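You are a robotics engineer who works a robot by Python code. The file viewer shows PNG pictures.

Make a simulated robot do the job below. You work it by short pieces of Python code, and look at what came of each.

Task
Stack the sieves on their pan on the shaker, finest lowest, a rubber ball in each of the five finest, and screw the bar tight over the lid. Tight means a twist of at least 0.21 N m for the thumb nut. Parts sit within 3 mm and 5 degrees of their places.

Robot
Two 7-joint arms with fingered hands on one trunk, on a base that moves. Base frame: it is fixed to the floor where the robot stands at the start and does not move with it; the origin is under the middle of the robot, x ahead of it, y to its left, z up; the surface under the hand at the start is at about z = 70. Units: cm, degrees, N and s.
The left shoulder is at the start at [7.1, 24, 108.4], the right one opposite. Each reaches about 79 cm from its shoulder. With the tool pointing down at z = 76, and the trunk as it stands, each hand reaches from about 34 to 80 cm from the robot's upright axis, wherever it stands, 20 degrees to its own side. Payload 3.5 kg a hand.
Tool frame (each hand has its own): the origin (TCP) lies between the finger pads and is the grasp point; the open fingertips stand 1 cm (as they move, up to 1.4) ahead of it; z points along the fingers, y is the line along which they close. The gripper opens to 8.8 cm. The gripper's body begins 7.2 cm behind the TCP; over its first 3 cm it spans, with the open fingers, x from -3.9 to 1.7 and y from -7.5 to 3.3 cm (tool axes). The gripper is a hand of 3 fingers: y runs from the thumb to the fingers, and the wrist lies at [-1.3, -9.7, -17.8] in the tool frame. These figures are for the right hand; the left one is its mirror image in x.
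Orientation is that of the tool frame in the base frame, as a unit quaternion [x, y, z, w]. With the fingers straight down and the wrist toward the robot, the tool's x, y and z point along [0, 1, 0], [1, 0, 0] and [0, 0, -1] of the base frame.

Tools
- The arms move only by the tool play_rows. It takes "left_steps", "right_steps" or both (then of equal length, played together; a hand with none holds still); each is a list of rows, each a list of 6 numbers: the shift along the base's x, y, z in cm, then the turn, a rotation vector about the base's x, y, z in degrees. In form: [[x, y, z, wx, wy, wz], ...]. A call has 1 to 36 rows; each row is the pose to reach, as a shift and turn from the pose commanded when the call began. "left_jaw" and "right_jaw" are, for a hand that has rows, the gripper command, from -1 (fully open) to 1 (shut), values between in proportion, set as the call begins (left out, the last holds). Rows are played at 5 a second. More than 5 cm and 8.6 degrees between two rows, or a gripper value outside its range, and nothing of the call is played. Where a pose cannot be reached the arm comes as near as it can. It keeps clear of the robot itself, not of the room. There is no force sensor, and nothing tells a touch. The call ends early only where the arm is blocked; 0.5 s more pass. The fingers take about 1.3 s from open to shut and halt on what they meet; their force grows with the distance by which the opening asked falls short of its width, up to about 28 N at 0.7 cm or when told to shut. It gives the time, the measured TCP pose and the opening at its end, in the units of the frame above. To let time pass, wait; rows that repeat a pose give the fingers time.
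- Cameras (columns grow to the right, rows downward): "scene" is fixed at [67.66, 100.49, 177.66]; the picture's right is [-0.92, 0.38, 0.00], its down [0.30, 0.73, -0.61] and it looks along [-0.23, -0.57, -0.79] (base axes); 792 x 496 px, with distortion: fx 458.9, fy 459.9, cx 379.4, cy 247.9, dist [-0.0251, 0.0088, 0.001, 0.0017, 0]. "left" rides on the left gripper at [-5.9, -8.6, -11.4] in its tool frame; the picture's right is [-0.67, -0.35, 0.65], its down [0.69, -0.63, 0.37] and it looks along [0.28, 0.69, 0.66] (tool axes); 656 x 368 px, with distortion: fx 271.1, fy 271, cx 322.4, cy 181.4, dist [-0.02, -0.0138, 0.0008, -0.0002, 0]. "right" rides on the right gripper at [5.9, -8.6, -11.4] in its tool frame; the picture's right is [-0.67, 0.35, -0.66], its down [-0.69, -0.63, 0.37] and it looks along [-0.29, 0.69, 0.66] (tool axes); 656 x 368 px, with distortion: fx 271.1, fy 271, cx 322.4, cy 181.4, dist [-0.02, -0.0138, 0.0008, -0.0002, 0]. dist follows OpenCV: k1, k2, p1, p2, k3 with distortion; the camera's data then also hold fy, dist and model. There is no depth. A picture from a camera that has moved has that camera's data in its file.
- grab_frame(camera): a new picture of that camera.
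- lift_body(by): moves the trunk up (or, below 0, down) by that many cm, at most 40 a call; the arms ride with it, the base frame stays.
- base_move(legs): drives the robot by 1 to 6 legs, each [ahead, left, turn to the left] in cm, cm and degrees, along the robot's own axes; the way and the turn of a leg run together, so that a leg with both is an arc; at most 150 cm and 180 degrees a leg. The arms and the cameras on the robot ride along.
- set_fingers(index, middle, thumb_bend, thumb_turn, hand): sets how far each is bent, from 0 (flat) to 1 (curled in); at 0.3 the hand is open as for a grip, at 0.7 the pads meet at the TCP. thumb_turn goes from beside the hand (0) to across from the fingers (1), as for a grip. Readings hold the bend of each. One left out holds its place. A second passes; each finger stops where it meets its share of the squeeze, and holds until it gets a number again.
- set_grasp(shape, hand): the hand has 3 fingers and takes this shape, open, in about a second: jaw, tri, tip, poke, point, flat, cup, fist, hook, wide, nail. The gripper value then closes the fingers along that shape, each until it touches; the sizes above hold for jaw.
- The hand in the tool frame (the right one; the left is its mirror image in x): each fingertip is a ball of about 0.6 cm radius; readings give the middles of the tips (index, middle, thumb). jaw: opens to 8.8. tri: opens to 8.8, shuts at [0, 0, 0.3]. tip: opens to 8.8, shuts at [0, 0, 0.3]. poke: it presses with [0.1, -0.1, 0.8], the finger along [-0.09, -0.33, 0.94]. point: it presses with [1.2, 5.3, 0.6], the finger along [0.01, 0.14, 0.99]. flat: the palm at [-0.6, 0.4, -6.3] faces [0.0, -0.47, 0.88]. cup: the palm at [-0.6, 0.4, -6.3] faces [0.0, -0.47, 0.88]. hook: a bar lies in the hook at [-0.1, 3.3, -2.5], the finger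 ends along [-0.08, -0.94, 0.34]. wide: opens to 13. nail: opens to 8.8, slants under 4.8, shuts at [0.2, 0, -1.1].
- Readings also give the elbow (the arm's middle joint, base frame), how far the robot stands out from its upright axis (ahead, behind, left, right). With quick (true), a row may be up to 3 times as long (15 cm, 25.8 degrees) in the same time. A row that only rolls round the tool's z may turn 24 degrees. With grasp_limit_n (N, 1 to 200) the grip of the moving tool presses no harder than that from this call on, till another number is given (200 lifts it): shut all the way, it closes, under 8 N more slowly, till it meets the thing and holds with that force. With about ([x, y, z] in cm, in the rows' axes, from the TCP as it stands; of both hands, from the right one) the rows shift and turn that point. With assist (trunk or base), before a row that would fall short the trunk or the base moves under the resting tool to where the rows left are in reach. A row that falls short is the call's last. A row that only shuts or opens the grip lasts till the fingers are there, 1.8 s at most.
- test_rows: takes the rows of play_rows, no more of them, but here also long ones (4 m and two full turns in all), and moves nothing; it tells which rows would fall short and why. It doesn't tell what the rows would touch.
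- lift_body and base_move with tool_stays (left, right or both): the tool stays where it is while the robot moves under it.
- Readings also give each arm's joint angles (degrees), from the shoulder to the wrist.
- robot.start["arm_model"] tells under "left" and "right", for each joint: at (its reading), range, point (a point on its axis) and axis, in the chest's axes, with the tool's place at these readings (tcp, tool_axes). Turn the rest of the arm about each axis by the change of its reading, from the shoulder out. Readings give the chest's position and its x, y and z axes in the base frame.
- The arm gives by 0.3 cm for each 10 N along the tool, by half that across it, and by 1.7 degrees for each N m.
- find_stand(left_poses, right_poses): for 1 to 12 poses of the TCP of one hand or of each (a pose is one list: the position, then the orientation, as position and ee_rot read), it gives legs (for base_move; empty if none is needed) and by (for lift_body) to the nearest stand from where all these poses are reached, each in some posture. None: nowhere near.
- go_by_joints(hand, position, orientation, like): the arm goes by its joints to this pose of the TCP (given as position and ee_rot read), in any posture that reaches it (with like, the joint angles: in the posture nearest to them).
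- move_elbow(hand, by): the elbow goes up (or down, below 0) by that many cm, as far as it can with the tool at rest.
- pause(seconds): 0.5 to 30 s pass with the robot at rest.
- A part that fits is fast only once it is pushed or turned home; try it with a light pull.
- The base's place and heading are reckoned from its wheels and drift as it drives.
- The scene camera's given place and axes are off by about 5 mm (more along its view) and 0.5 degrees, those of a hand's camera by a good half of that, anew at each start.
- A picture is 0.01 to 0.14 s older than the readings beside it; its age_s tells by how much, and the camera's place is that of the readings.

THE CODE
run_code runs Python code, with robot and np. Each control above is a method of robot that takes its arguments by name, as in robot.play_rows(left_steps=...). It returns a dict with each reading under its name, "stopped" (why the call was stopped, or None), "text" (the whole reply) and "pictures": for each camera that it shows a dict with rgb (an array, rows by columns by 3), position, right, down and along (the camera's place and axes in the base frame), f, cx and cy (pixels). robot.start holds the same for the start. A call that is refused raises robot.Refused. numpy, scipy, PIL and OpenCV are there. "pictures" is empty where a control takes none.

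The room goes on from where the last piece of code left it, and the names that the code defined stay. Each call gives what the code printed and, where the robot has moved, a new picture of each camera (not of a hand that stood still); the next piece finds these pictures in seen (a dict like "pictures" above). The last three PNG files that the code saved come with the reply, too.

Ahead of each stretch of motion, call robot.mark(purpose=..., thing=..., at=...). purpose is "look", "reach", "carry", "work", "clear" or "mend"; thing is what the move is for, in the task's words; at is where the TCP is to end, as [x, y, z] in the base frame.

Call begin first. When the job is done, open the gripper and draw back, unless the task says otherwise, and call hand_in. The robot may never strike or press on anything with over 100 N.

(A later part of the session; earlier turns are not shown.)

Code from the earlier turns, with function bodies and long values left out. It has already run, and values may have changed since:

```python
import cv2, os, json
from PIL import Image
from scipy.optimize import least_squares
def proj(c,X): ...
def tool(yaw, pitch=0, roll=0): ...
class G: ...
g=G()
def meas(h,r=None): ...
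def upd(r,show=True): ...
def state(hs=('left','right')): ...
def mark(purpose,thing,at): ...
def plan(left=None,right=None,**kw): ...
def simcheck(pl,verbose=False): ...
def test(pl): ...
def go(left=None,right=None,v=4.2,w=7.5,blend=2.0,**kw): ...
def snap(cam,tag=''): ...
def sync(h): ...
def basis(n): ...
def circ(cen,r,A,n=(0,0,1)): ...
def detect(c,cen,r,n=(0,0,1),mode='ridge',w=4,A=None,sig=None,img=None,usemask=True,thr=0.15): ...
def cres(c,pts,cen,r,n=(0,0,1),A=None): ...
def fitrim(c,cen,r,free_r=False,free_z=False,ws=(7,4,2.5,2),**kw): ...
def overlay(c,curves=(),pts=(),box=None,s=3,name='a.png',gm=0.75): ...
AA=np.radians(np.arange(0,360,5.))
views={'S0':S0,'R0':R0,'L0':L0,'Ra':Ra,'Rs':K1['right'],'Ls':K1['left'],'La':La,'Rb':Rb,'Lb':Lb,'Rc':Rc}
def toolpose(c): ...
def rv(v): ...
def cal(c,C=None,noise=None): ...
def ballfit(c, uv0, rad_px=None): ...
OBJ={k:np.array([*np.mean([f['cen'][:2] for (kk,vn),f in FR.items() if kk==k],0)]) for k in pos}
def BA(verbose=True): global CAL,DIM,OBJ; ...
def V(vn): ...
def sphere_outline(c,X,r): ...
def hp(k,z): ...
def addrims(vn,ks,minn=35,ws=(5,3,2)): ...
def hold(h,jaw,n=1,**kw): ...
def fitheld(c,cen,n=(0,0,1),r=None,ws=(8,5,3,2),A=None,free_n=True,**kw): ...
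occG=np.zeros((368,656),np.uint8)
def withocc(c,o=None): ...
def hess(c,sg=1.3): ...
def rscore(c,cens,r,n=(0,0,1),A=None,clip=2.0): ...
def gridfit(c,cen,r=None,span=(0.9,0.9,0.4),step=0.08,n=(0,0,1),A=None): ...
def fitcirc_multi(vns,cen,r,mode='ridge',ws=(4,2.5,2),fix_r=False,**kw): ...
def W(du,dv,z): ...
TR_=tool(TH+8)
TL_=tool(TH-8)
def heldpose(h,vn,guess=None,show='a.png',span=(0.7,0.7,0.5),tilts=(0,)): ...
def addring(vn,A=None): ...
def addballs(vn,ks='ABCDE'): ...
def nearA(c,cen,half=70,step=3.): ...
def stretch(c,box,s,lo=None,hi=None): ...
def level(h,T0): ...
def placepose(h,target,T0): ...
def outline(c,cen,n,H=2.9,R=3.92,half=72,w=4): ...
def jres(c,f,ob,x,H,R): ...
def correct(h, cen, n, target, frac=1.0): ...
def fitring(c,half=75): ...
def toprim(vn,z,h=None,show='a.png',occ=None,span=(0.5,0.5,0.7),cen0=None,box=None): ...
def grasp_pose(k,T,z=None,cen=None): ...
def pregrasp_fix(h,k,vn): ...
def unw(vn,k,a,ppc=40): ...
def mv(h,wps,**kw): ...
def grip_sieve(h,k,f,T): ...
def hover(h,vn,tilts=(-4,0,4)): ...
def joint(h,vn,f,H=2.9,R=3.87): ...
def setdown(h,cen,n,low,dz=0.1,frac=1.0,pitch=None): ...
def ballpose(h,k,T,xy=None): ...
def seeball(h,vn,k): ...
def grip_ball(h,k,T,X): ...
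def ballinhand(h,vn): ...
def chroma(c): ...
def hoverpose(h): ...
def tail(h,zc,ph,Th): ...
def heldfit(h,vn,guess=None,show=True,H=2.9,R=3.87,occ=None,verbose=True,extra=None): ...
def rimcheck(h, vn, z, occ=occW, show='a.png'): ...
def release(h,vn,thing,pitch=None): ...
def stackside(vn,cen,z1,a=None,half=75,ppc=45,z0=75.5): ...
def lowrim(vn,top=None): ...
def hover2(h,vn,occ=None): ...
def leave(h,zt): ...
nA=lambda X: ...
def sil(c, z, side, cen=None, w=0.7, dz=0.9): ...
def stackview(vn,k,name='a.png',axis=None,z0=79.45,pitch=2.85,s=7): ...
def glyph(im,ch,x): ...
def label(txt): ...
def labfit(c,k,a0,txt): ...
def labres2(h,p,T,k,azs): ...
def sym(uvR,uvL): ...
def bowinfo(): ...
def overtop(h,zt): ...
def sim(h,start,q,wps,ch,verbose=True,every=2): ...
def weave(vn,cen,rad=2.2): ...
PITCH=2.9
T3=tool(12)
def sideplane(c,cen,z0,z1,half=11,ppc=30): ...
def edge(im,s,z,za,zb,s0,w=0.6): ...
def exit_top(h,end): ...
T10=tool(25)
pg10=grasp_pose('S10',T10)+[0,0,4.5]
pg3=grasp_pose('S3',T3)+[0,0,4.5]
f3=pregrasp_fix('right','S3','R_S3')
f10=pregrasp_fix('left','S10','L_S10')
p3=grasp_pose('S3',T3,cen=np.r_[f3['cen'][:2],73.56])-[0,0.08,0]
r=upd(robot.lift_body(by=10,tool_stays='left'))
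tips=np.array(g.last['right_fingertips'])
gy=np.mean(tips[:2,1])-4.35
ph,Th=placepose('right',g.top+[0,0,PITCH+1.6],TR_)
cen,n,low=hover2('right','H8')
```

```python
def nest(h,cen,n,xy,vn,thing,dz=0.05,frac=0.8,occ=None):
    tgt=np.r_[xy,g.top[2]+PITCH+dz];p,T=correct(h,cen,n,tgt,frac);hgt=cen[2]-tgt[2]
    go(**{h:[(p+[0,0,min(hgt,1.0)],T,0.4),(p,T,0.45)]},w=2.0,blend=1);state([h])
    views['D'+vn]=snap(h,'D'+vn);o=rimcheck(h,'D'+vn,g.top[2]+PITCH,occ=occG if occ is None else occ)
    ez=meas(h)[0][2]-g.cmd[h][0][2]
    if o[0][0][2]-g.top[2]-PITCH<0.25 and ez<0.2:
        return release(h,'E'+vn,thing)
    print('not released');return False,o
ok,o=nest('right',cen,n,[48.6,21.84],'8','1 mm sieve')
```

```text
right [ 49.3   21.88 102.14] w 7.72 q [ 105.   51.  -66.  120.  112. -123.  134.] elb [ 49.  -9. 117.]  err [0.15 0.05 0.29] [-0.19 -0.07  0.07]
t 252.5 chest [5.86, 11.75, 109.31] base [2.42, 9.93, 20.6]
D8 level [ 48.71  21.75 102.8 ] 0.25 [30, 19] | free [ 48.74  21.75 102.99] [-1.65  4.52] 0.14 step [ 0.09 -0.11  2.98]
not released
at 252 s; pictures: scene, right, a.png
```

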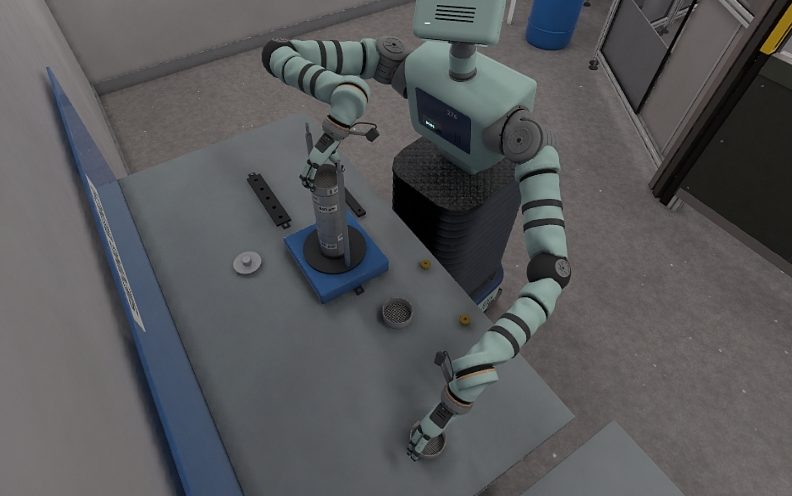

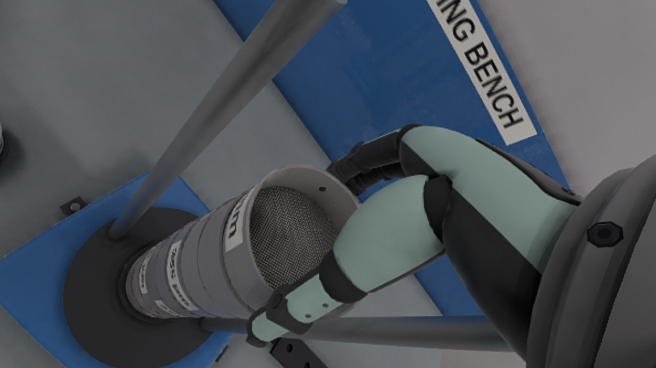

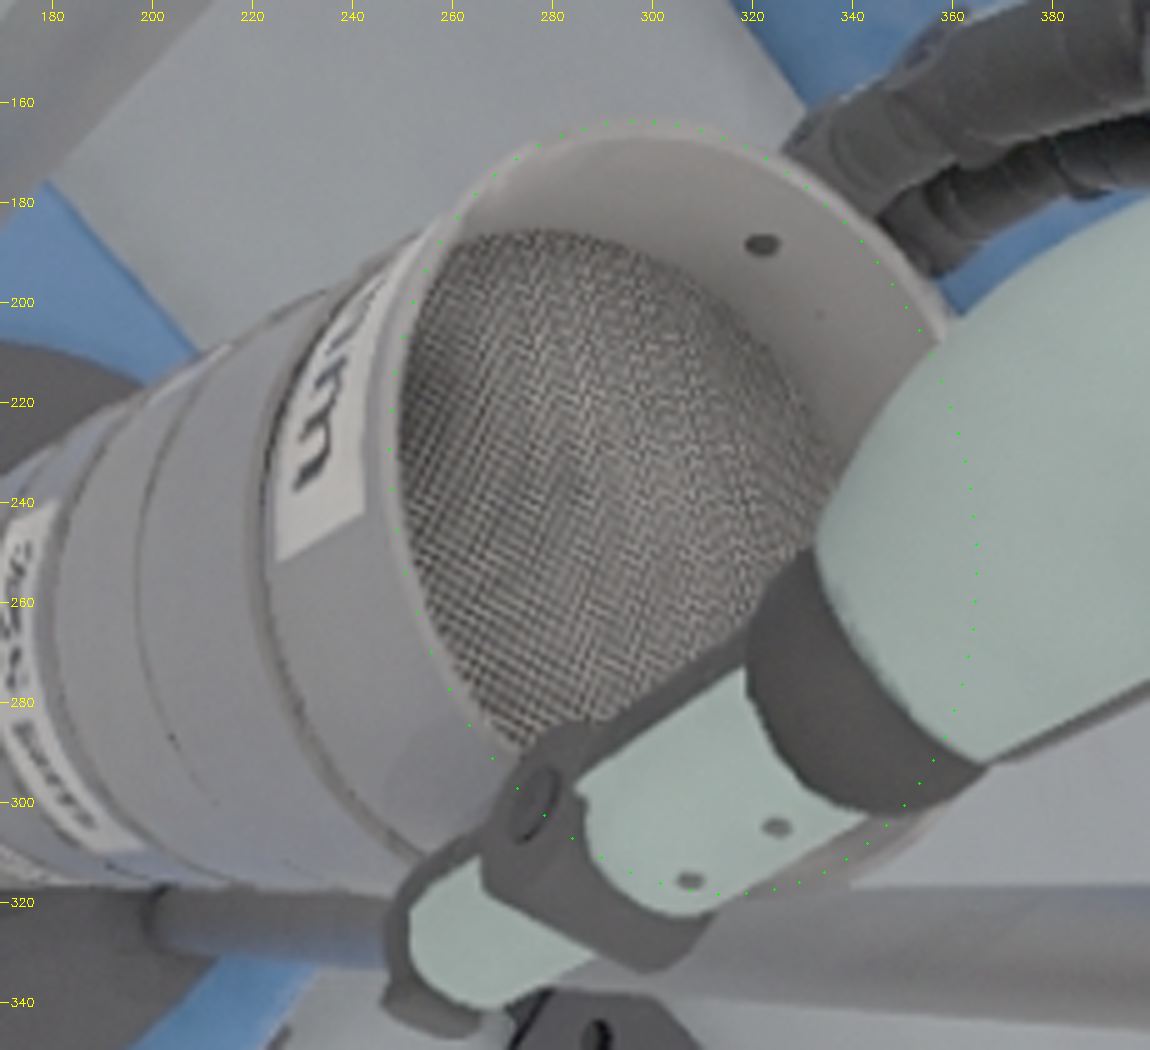

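```python
cenD,nD=heldfit('right','D8',guess=[0,-0.5,-0.9])
for zt in (99.7,99.82):lowrim('D8',np.array([48.65,21.84,zt]))
print(fitring(withocc(V('D8'))))
for d in g.log[-3:]:print(d.get('right_position'),d.get('right_ee_rot'))
```

```text
heldfit D8 tool [ 0.05 -0.47 -0.98] [ 3.1  -0.88] world [ 48.75  21.75 103.01] [-1.87  5.01] foot [48.86 21.46 99.62] n [29, 32, 27] med 0.18 [67, 67, 67, 67, 67, 67, 67]
D8 below [48.67 21.6  99.7 ] shift [ 0.02 -0.24] 23 33
D8 below [48.63 21.61 99.82] shift [-0.02 -0.23] 23 33
(array([48.63, 21.88, 76.39]), array([4.43, 3.8 ]), 65, 0, np.float64(0.18747731762395317))
[71.51, 7.28, 93.88] [0.585, 0.811, -0.001, -0.001]
[49.04, 22.15, 103.22] [0.587, 0.809, -0.017, 0.012]
[49.3, 21.88, 102.14] [0.587, 0.809, -0.016, 0.013]
at 252 s; pictures: a.png
```

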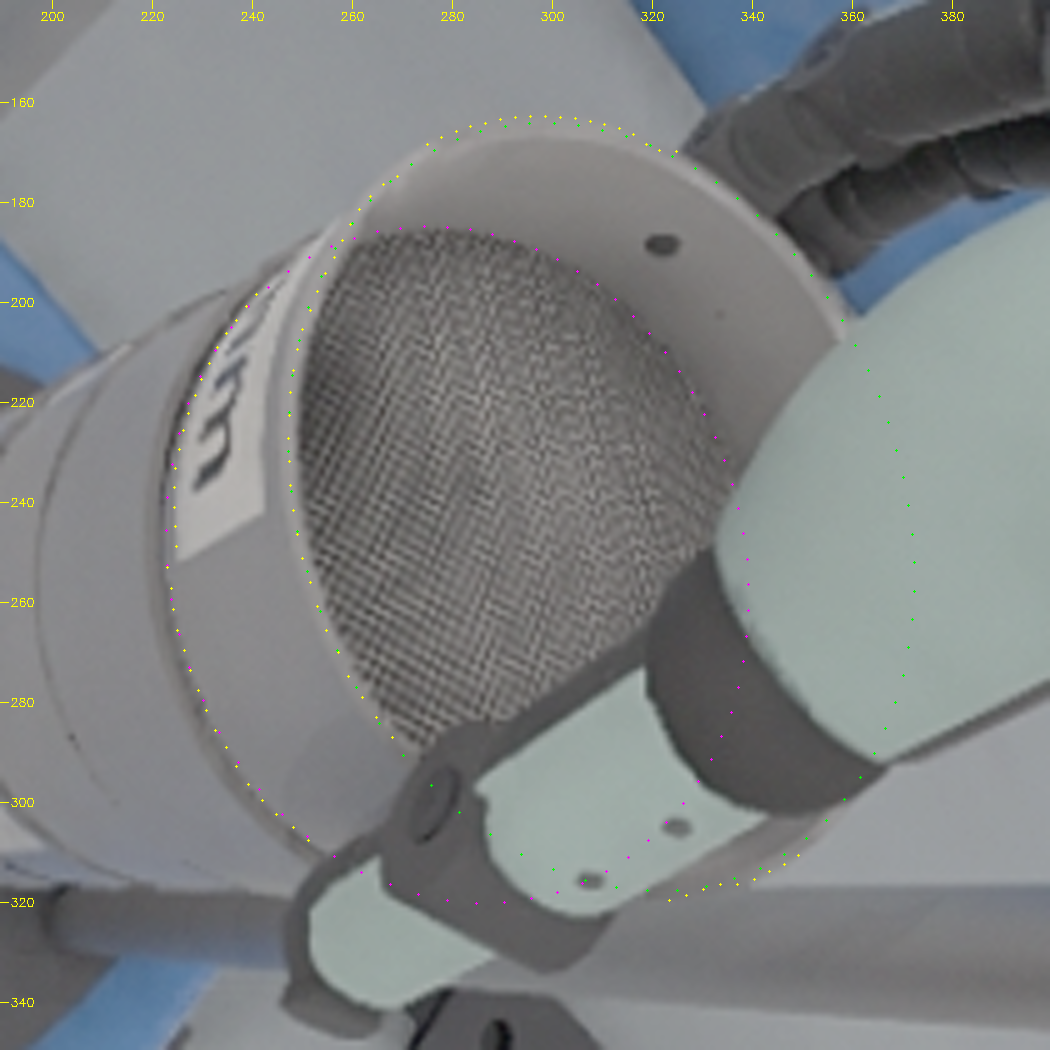

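```python
p0,T0=g.cmd['right'];mark('mend','1 mm sieve',p0+[-0.1,0.1,0])
pA=p0+[-0.11,0.33,0.38]
foot=cenD-3.4*nD;ax=np.cross(nD,[0,0,1]);dR=rv(ax/np.linalg.norm(ax)*np.degrees(np.arcsin(np.linalg.norm(ax)))*0.85)
pm,Tm=meas('right');pB=pA+(dR-np.eye(3))@(pm-foot)
go(right=[(pA,T0,0.25),(pB,dR@T0,0.25)],w=2.0,blend=1);state(['right'])
views['D8b']=snap('right','D8b');cenD,nD=heldfit('right','D8b',guess=[0,-0.5,-0.9]);lowrim('D8b',np.array([48.65,21.84,99.82]));
```

```text
right [ 49.17  21.94 102.34] w 7.77 q [ 103.   52.  -62.  121.  109. -119.  133.] elb [ 49. -10. 116.]  err [ 0.06 -0.03  0.1 ] [-0.03 -0.06  0.2 ]
t 253.9 chest [5.89, 11.73, 109.48] base [2.42, 9.93, 20.6]
heldfit D8b tool [ 0.05 -0.5  -0.88] [-1.33 -0.88] world [ 48.66  21.85 103.23] [ 1.   -3.57] foot [48.6  22.06 99.83] n [27, 26, 27] med 0.21 [60, 60, 60, 59, 59, 59, 59]
D8b below [48.59 22.   99.82] shift [-0.06  0.16] 25 32
at 254 s; pictures: scene, right, a.png
```

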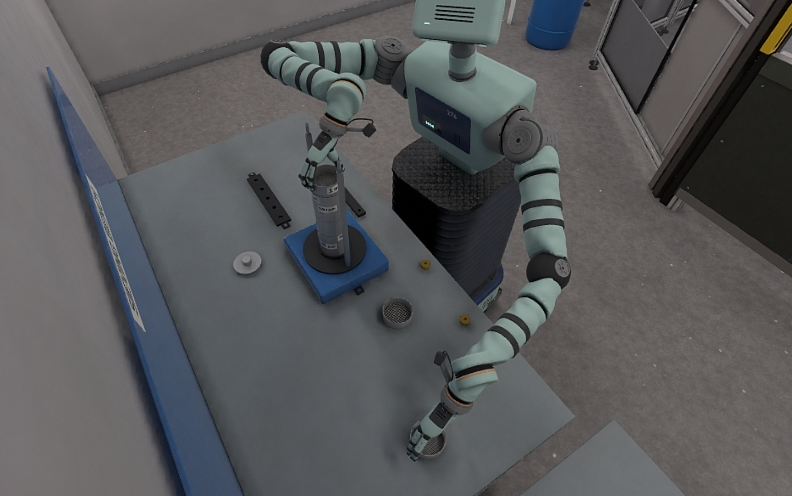

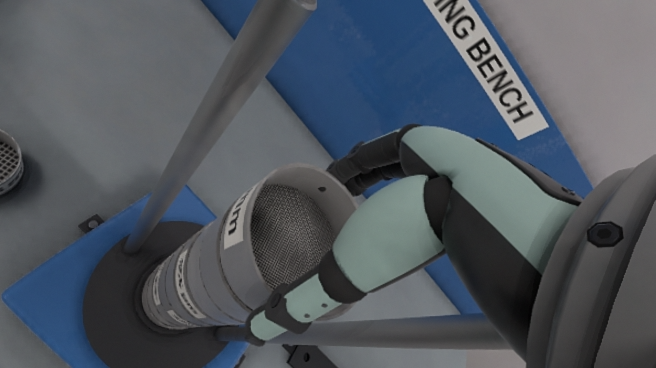

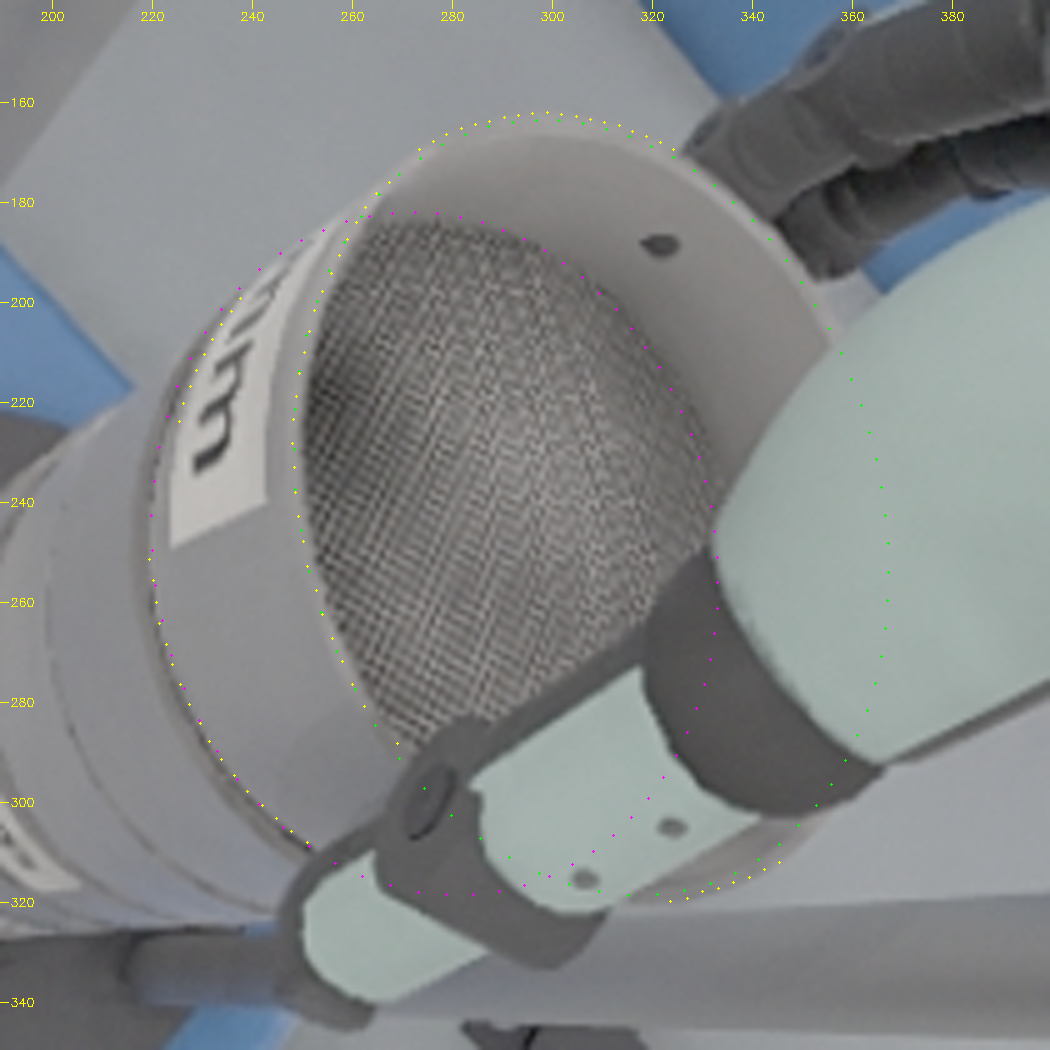

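```python
p,T=correct('right',cenD,nD,np.r_[48.58,21.88,102.78],0.95)
go(right=[(p+[0,0,0.38],T,0.2),(p,T,0.25)],w=1.5,blend=1);state(['right'])
views['D8c']=snap('right','D8c');cenD,nD=heldfit('right','D8c',guess=[0,-0.5,-0.9],show=False);o=rimcheck('right','D8c',102.72,occ=occG)
```

```text
right [ 49.07  21.94 101.94] w 7.69 q [ 104.   51.  -64.  120.  112. -123.  134.] elb [ 49.  -9. 116.]  err [0.02 0.01 0.15] [-0.02 -0.06  0.07]
t 255.2 chest [5.94, 11.84, 109.27] base [2.42, 9.93, 20.6]
heldfit D8c tool [ 0.01 -0.5  -0.92] [ 0.35 -1.48] world [ 48.59  21.77 102.83] [-0.95  1.1 ] foot [48.65 21.71 99.43] n [29, 30, 28] med 0.15 [66, 66, 66, 66, 66, 66, 66]
D8c level [ 48.55  21.78 102.82] 0.14 [31, 23] | free [ 48.57  21.78 102.82] [-0.34  0.51] 0.09 step [-0.07 -0.08  3.  ]
at 255 s; pictures: scene, right, a.png
```

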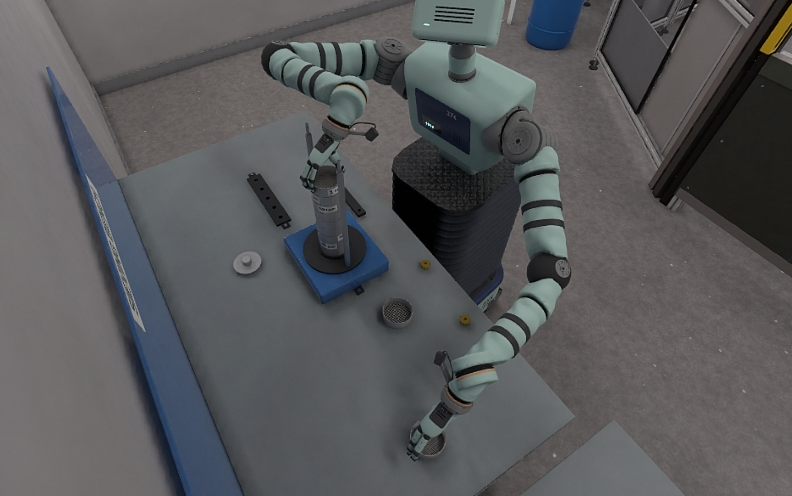

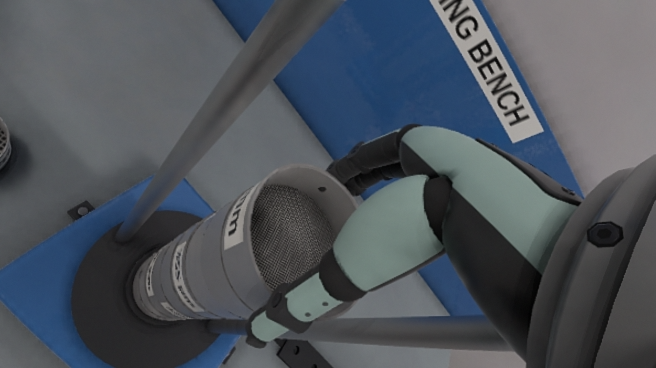

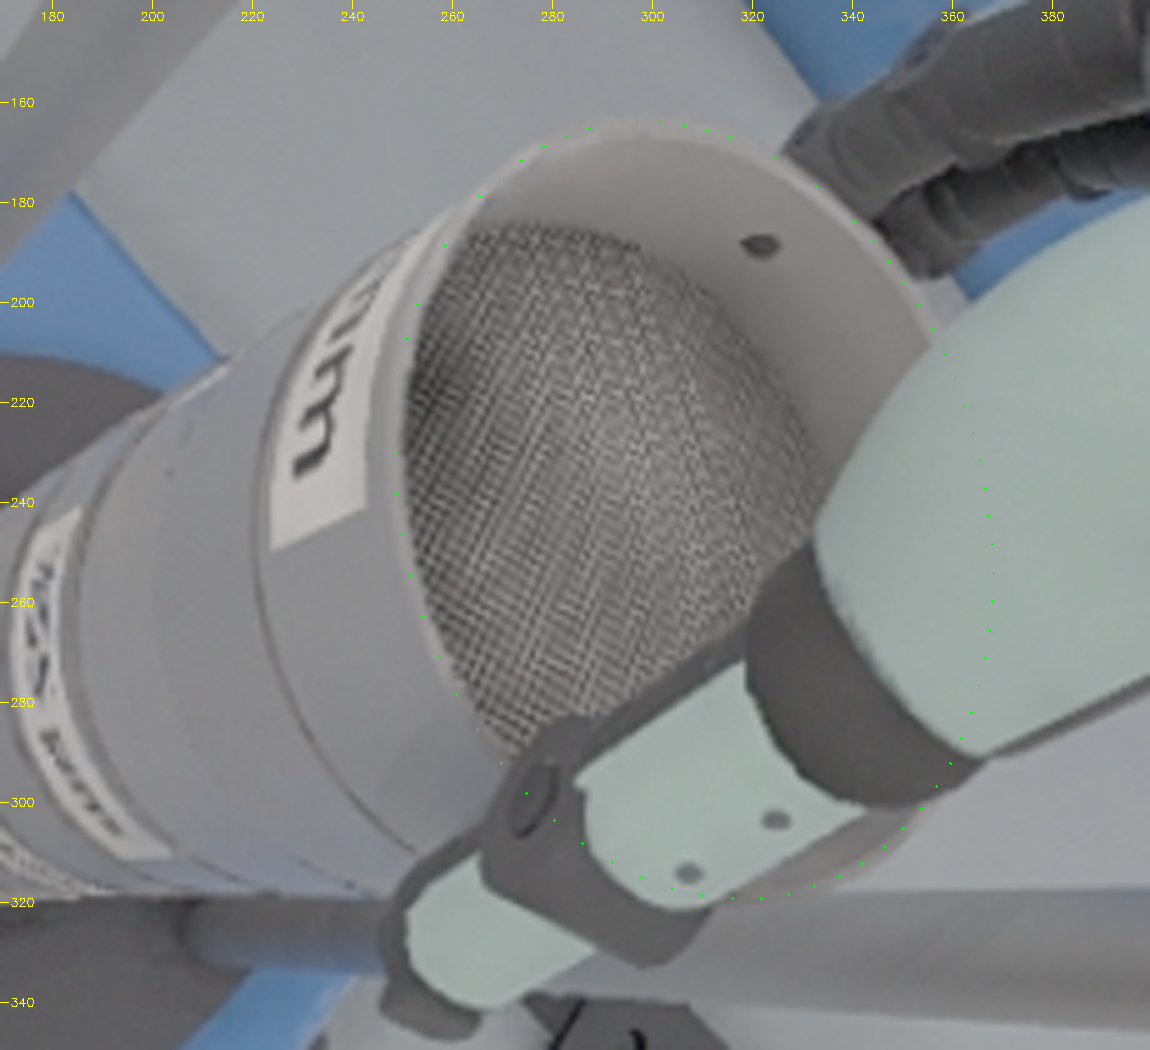

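```python
ok,o=release('right','E8','1 mm sieve');rg=fitring(withocc(V('E8')));print(rg);stackview('E8',9,'b.png',axis=np.array([48.58,21.84]),z0=79.52,pitch=2.9,s=7);
```

```text
right w 10.8 [[0.5, 5.75, -0.26], [-0.89, 5.7, -0.02], [0.18, -5.94, -0.42]] [0.25, 0.25, 0.0, 1.0] t 256.7
E8 level [ 48.55  21.77 102.75] 0.14 [35, 25] | free [ 48.59  21.77 102.69] [-0.29 -0.32] 0.13 step [-0.07 -0.09  2.93]
ok True
(array([48.54, 21.81, 76.39]), array([4.43, 3.69]), 73, 4, np.float64(0.12776859334904322))
at 257 s; pictures: scene, right, a.png, b.png
```

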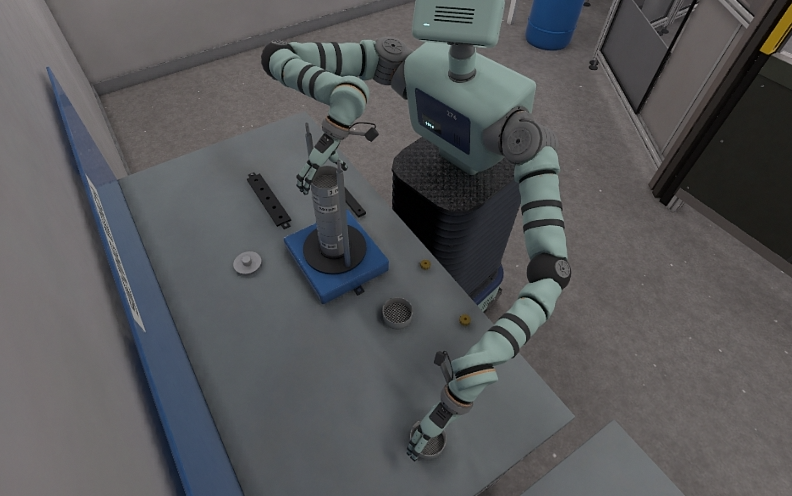

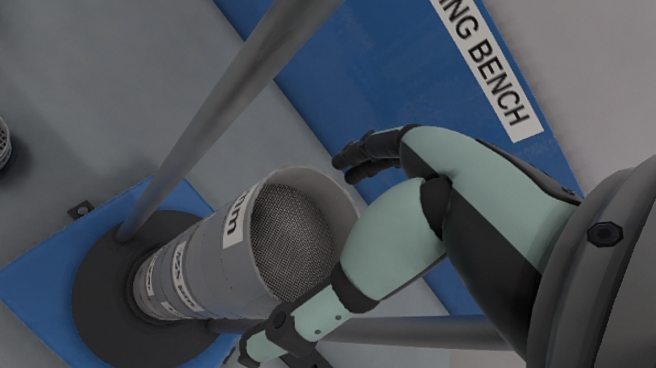

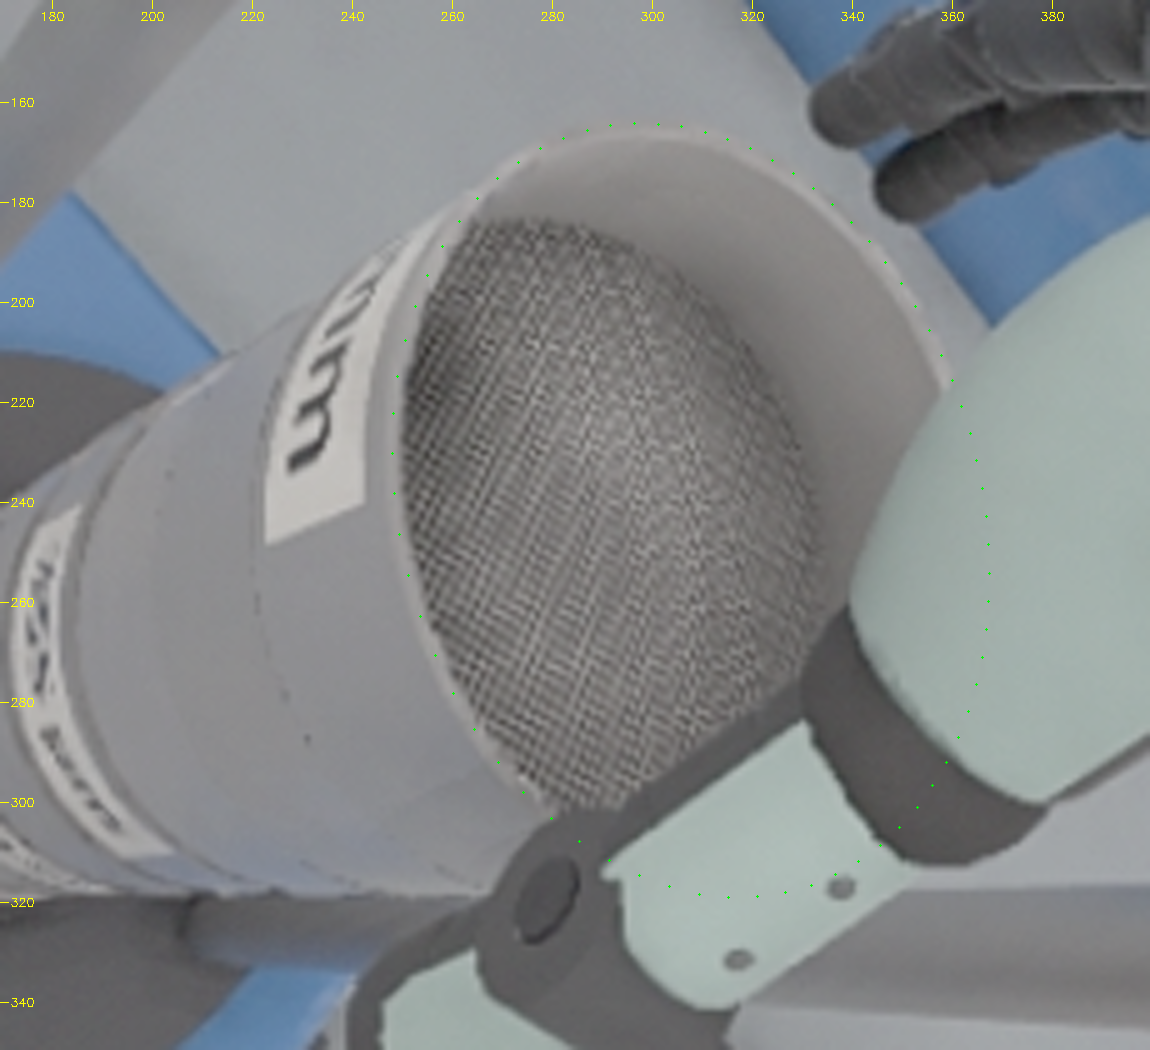

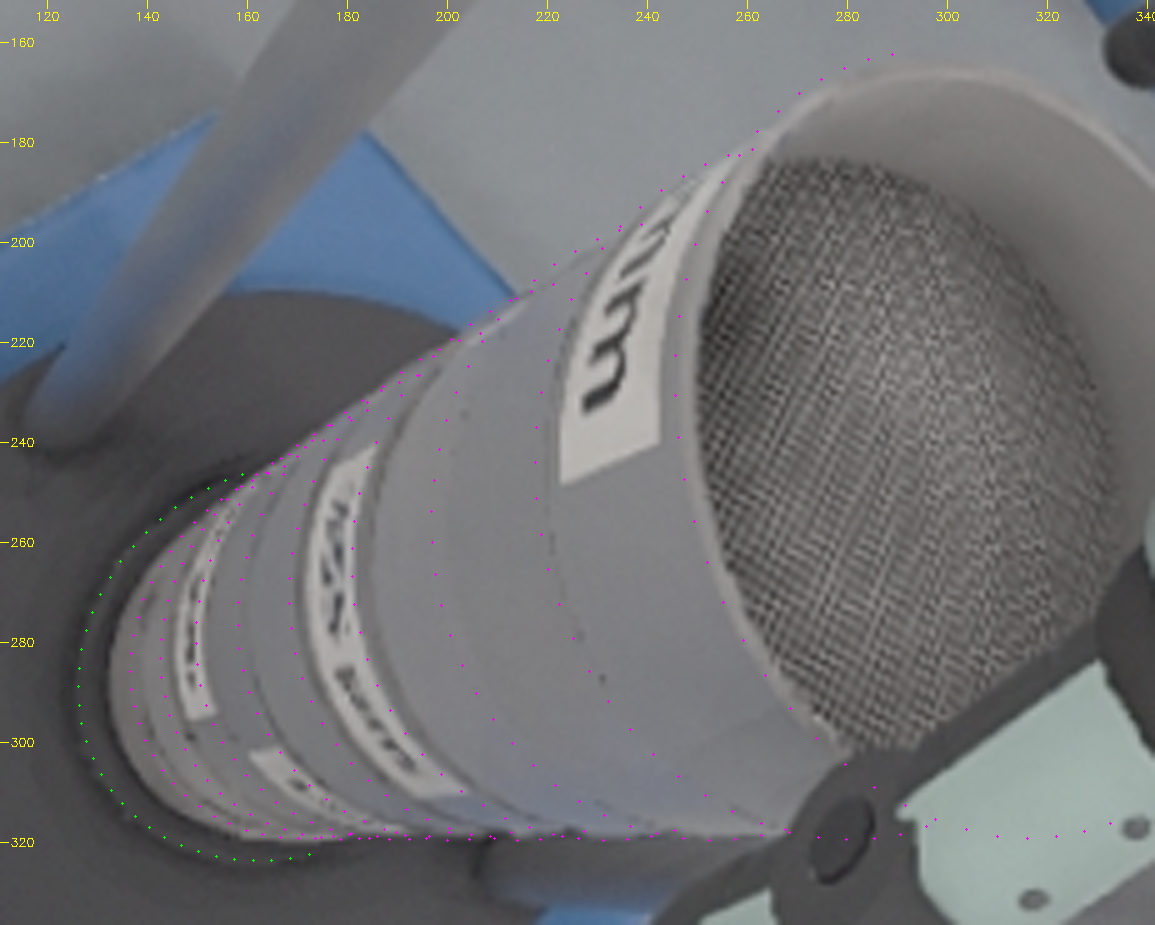

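```python
g.topR=np.array([48.55,21.78,102.73])
tiles=[]
for vn in ('Rw2','Rw3','Rw4','Rw5','Rw6','H7','E7'):
    c=V(vn);u=proj(c,np.array([[73,14.2,71.3]]))[0];d=np.linalg.norm(c['position']-[73,14,71]);hw=int(5.5*271/d*1.25)
    x0,y0=int(u[0])-hw,int(u[1])-hw;print(vn,c['position'],u,d)
    big=cv2.copyMakeBorder(c['rgb'],200,200,200,200,cv2.BORDER_CONSTANT);im=big[y0+200:y0+200+2*hw,x0+200:x0+200+2*hw].astype(float)
    lo,hi=np.percentile(im[im>0],[1,99.5]);im=np.clip((im-lo)/(hi-lo)*240+8,0,255).astype(np.uint8)
    im=np.ascontiguousarray(cv2.resize(im,(420,420),interpolation=cv2.INTER_CUBIC));cv2.putText(im,vn,(5,20),0,0.7,(255,255,0),2);tiles.append(im)
Image.fromarray(np.vstack([np.hstack(tiles[:3]),np.hstack(tiles[3:6])])).save('a.png')
```

```text
Rw2 [59.62  9.13 94.64] [215.85 179.98] 27.594472442789368
Rw3 [61.31  9.57 95.25] [197.77 191.83] 27.27990426224755
Rw4 [ 61.41   9.51 105.02] [166.95 220.67] 36.21729358990593
Rw5 [70.12  6.78 99.67] [ 38.2  220.97] 29.703313925582076
Rw6 [ 61.8   9.9 105.1] [160.24 221.09] 36.12765052279667
H7 [ 41.02  15.55 112.51] [419.93 142.5 ] 52.42500387602594
E7 [ 40.98  15.27 110.31] [417.09 135.09] 50.71978575834758
at 257 s; pictures: a.png
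```

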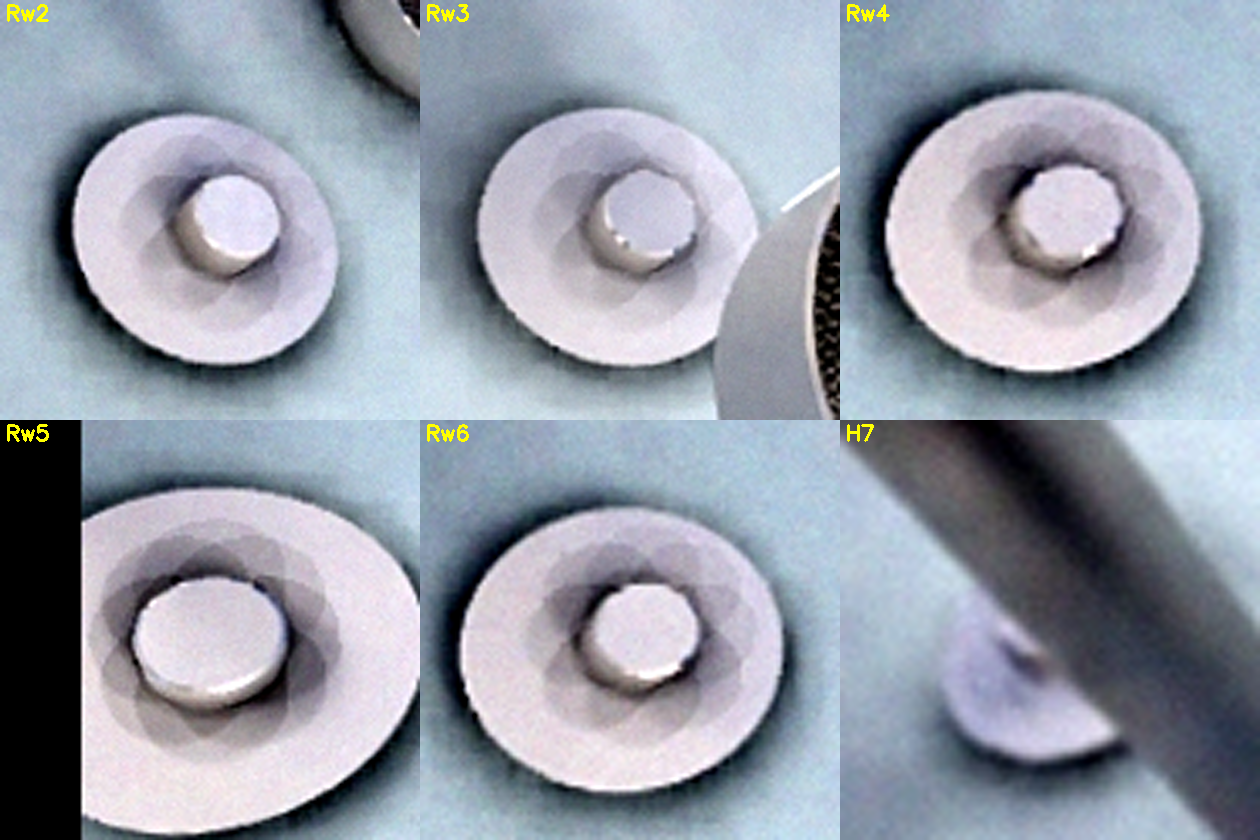

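```python
def redness(c):
    f=c['rgb'].astype(np.float32);return f[...,0]*1.0-f[...,1]*0.5
cs=[]
for vn in ('Rw2','Rw4','Rw5','Rw6'):
    c=dict(V(vn));cs.append(c)
cen=np.array([73,14.2,70.85]);r=3.96
for w in (6,3,2):
    D=[detect(c,cen,r,mode='down',w=w,img=redness(c),sig=0.8,thr=0.5,usemask=False) for c in cs]
    s=least_squares(lambda x:np.concatenate([cres(c,p,cen+x[:3],r+x[3],A=A) for c,(p,A) in zip(cs,D) if len(p)]),np.zeros(4),loss='cauchy',f_scale=0.4);cen=cen+s.x[:3];r+=s.x[3]
print('disc',cen,r,np.median(np.abs(s.fun)));lidc=cen.copy();lidr=r
for c,(p,A) in zip(cs,D):
    s=least_squares(lambda x:cres(c,p,cen+x,3.96,A=A),np.zeros(3),loss='cauchy',f_scale=0.4);print(cen+s.x,np.median(np.abs(s.fun)))
k=np.r_[lidc[:2],72.4];rk=1.15
for w in (3,2,1.5):
    D=[detect(c,k,rk,mode='down',w=w,sig=0.7,thr=0.5,usemask=False,A=np.radians(np.arange(0,360,10.))) for c in cs]
    s=least_squares(lambda x:np.concatenate([cres(c,p,k+x[:3],rk+x[3],A=A) for c,(p,A) in zip(cs,D) if len(p)]),np.zeros(4),loss='cauchy',f_scale=0.4);k=k+s.x[:3];rk+=s.x[3]
print('knob',k,rk,np.median(np.abs(s.fun)))
a=overlay(cs[0],[circ(lidc,lidr,AA),circ(k,rk,AA),circ(np.r_[k[:2],lidc[2]],rk,AA)],[],(150,130,280,250),5,None)
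b=overlay(cs[2],[circ(lidc,lidr,AA),circ(k,rk,AA),circ(np.r_[k[:2],lidc[2]],rk,AA)],[],(0,165,130,285),5,None)
Image.fromarray(np.hstack([a,b])).save('a.png')
```

```text
disc [72.86 13.89 71.27] 3.9661003975863416 0.1884154596605478
[72.81 13.61 71.25] 0.06754845970956412
[72.85 13.91 71.35] 0.06533501064870179
[72.84 13.85 71.26] 0.06088876681895775
[72.84 13.89 71.34] 0.03884433929921879
knob [72.86 13.89 72.62] 1.2773870381274537 0.31991771871711117
at 257 s; pictures: a.png
```

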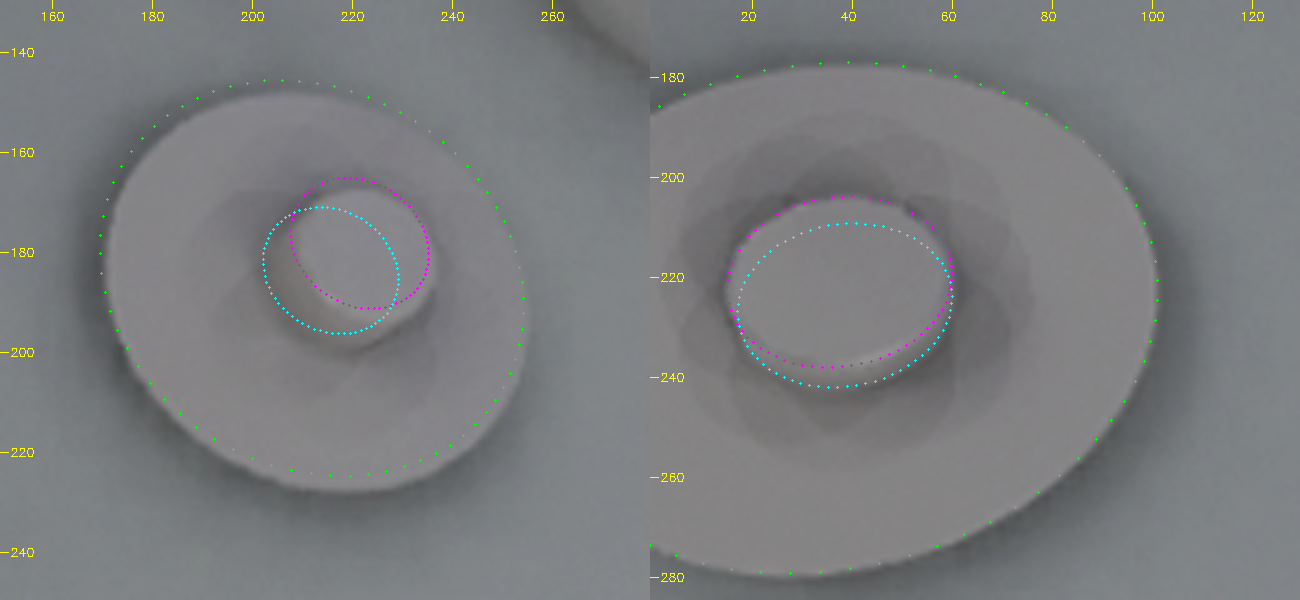

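```python
LID=np.array([72.85,13.88,71.0]);Tlid=tool(22);pgl=np.r_[LID[:2],76.2]
mark('clear','1 mm sieve',pgl)
wR=exit_top('right',[(W(11,-16,108),TR_),(np.r_[LID[:2]+[-2,-4],86],Tlid),(pgl,Tlid,3)])
pl=plan(right=wR);simcheck(pl,True);print(test(pl))
print([(round(d['right_width'],1),np.array(d['right_fingertips'])[:,2].tolist()) for d in g.log if 'right_width' in d and d['right_width']<6][::3])
```

```text
[ 49.1  21.9 102.4] [ 105.   51.  -64.  119.  112. -123.  134.] [ 49.  -9. 117.] [  1.9 101. ] 0.0
[ 49.   21.9 104.4] [ 107.   51.  -63.  119.  115. -123.  133.] [ 49.  -9. 118.] [  2.2 103.1] 0.0
[ 48.9  21.9 107.6] [ 111.   52.  -62.  116.  119. -124.  132.] [ 49.  -9. 120.] [  3.4 106.3] 0.0
[ 48.8  21.5 111.4] [ 116.   53.  -61.  113.  125. -126.  130.] [ 48.  -9. 122.] [  5.2 107.6] 0.0
[ 49.2  19.7 114.4] [ 118.   57.  -59.  112.  129. -128.  128.] [ 47. -11. 124.] [  4.6 107.9] 0.0
[ 50.4  16.3 115.8] [ 117.   63.  -57.  113.  132. -128.  124.] [ 46. -14. 123.] [  3.  107.9] 0.0
[ 52.   13.1 115.5] [ 113.   68.  -53.  115.  131. -128.  118.] [ 46. -17. 122.] [  2.7 107.5] 0.0
[ 54.7  11.1 113.8] [ 105.   71.  -49.  115.  126. -125.  112.] [ 46. -19. 120.] [  3.3 106.8] 0.0
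[ 57.7   9.8 111.4] [  98.   72.  -46.  113.  119. -121.  105.] [ 47. -20. 117.] [  4.9 106.1] 0.0
[ 60.7   8.7 108.9] [  90.   72.  -43.  111.  112. -117.   97.] [ 47. -21. 115.] [  4.6 105.4] 0.0
[ 62.9   8.3 105.8] [  84.   71.  -41.  109.  106. -113.   92.] [ 47. -21. 112.] [  2.9 104.5] 0.0
[ 64.5   8.5 102. ] [  78.   68.  -40.  107.   98. -108.   87.] [ 47. -21. 110.] [  2.1 100.7] 0.0
[66.   8.8 98.3] [  73.   66.  -40.  105.   91. -103.   83.] [ 47. -21. 107.] [ 3.2 97. ] 0.0
[67.5  9.2 94.4] [ 69.  63. -40. 102.  85. -97.  78.] [ 47. -21. 105.] [ 4.5 93.1] 0.0
[69.   9.5 90.7] [ 65.  59. -40.  98.  79. -92.  73.] [ 47. -20. 103.] [ 5.7 89.4] 0.0
[70.4  9.9 87. ] [ 63.  56. -41.  93.  73. -86.  68.] [ 47. -19. 101.] [ 7.  85.7] 0.0
[71.2 10.7 84. ] [ 62.  53. -42.  89.  69. -81.  66.] [ 47. -18.  99.] [ 7.7 82.7] 0.0
[71.8 11.8 81.3] [ 61.  49. -44.  84.  65. -78.  64.] [ 47. -16.  98.] [ 8.1 80. ] 0.0
[72.3 12.9 78.7] [ 61.  46. -45.  79.  61. -74.  62.] [ 46. -15.  97.] [ 8.3 77.4] 0.0
[72.7 13.7 76.8] [ 61.  43. -46.  75.  59. -71.  61.] [ 46. -14.  96.] [ 8.  75.5] 0.0
[72.8 13.9 76.2] [ 61.  42. -46.  74.  58. -70.  60.] [ 46. -13.  96.] [ 7.9 74.9] 0.0
right rows 21 post clr 1.9@0 zmin 74.9 err 0.0 margin 25 q [ 61.  42. -46.  74.  58. -70.  60.] elb [ 46. -13.  96.]
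True
[(4.8, [0.32, 0.28, 0.3]), (3.0, [0.42, 0.36, 0.22]), (4.9, [0.36, 0.33, 0.23]), (3.5, [0.26, 0.27, 0.23]), (4.8, [0.45, 0.41, 0.27]), (4.8, [0.45, 0.41, 0.27]), (4.8, [0.45, 0.41, 0.27]), (3.5, [0.38, 0.3, 0.29])]
at 257 s; pictures: scene
```

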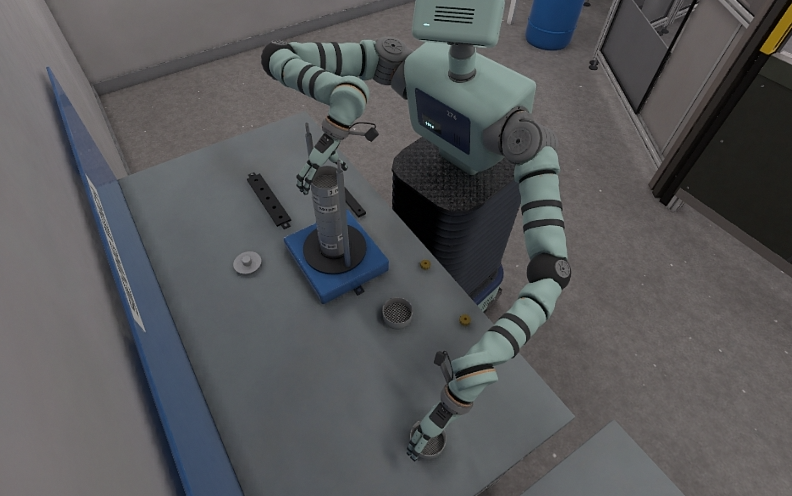

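```python
wR=exit_top('right',[(W(13,-17,108),TR_),(np.r_[LID[:2]+[-0.8,-4],87],Tlid),(pgl,Tlid,3)])
mv('right',wR);views['R_lid']=snap('right','R_lid');state(['right'])
f10b=pregrasp_fix('left','S10','L_S10b')
p10=grasp_pose('S10',T10,cen=np.r_[0.5*(f10b['cen'][:2]+f10['cen'][:2]),73.56]);mark('reach','2 mm sieve',p10)
go(left=[(p10,T10)],v=2.0,blend=1.5);r=hold('left',1,grasp_limit_n=10);state(['left'])
```

```text
right rows 21 post clr 1.9@0 zmin 74.9 err 0.0 margin 25 q [ 61.  42. -45.  74.  58. -70.  60.] elb [ 46. -13.  96.]
right [72.75 13.8  76.41] w 10.59 q [ 61.  43. -46.  75.  58. -70.  61.] elb [ 46. -14.  96.]  err [-0.1  -0.08  0.21] [-0.51  0.07 -0.08]
t 261.4 chest [5.91, 11.75, 109.19] base [2.42, 9.93, 20.6]
S10 seen [46.42 78.19 73.34] 69 0.31 expected [46.23 78.05 73.6 ]
left w 7.93 [[-0.48, 4.07, 0.43], [0.94, 4.06, 0.33], [-0.08, -5.06, 0.13]] [0.38, 0.39, 0.29, 0.97] t 264.3
left [46.6  78.49 72.91] w 7.93 q [ 49.  51. -22.  50.  73. -55.  13.] elb [13. 61. 95.]  err [-0.05  0.2   0.3 ] [-0.19  0.12  0.07]
t 264.3 chest [5.91, 11.74, 109.19] base [2.42, 9.93, 20.6]
at 264 s; pictures: scene, right, left
```

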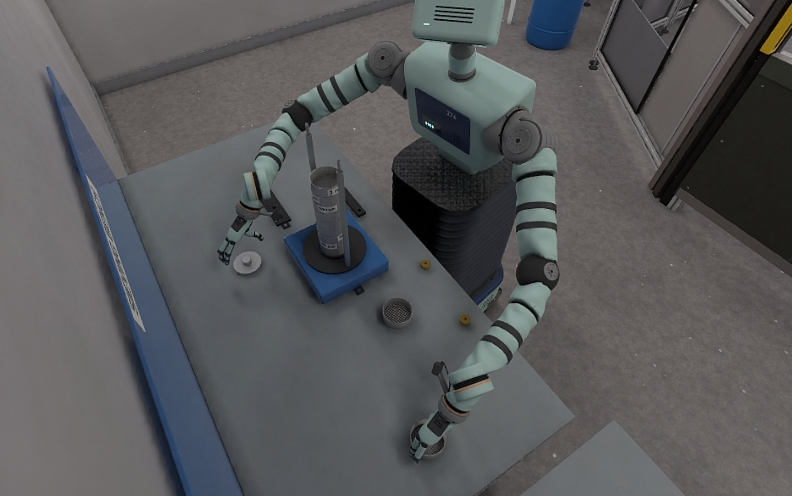

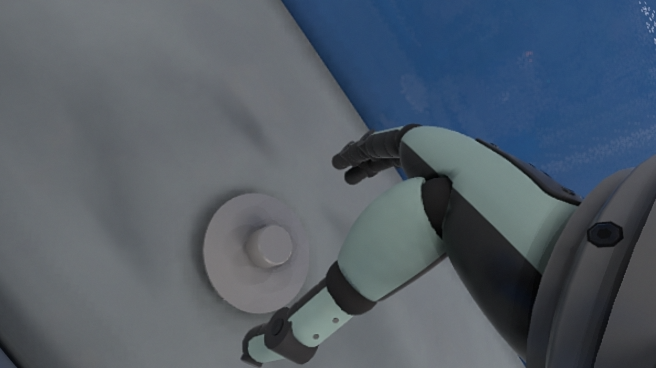

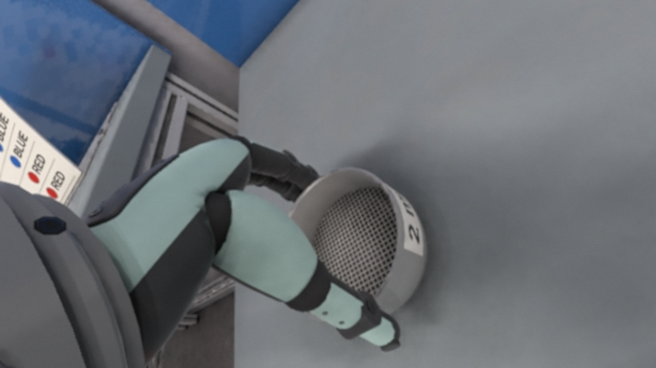

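```python
g.top=np.array([48.68,21.8,102.56]);g.held['left']=(np.array([0.0,-0.3,-0.65]),np.array([0.02,0,-1.]))
ph,Th=placepose('left',g.top+[0,0,PITCH+1.8],TL_);mark('carry','2 mm sieve',ph-[0,0,1.8])
mv('left',[(p10+[0,0,4],None,2.5),(W(2,24,106),TL_)]+overtop('left',0)+[(ph+[0,0,3],Th,3.5),(ph,Th,2)]);state(['left'])
views['H9']=snap('left','H9');tips=np.array(g.last['left_fingertips']);gy=np.mean(tips[:2,1])-4.35;print(tips)
cen,n=heldfit('left','H9',guess=[0,gy,-0.62]);low=lowrim('H9');print(fitring(withocc(V('H9'))))
```

```text
left rows 25 post clr 3.7@24 zmin 71.9 err 0.0 margin 33 q [ 108.   33.  -57.  104.  107. -118.  111.] elb [ 30.  48. 117.]
left [ 49.1   21.95 106.65] w 7.86 q [ 109.   34.  -58.  105.  108. -117.  111.] elb [ 29.  49. 117.]  err [0.12 0.13 0.04] [-0.26  0.06 -0.22]
t 270.3 chest [5.97, 11.68, 109.29] base [2.42, 9.93, 20.6]
[[-0.5   3.95  0.44]
 [ 0.89  3.9   0.25]
 [-0.13 -4.91  0.21]]
heldfit H9 tool [-0.31 -0.34 -0.79] [ 1.43 -0.43] world [ 48.74  21.55 107.41] [-0.33  0.56] foot [ 48.76  21.52 104.01] n [24, 32, 31] med 0.39 [52, 52, 52, 51, 51, 51, 47]
H9 below [ 48.63  21.77 102.56] shift [-0.05 -0.03] 32 35
(array([48.66, 21.73, 76.39]), array([4.47, 3.8 ]), 32, 0, np.float64(0.06878519339379761))
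at 270 s; pictures: scene, left, a.png
```

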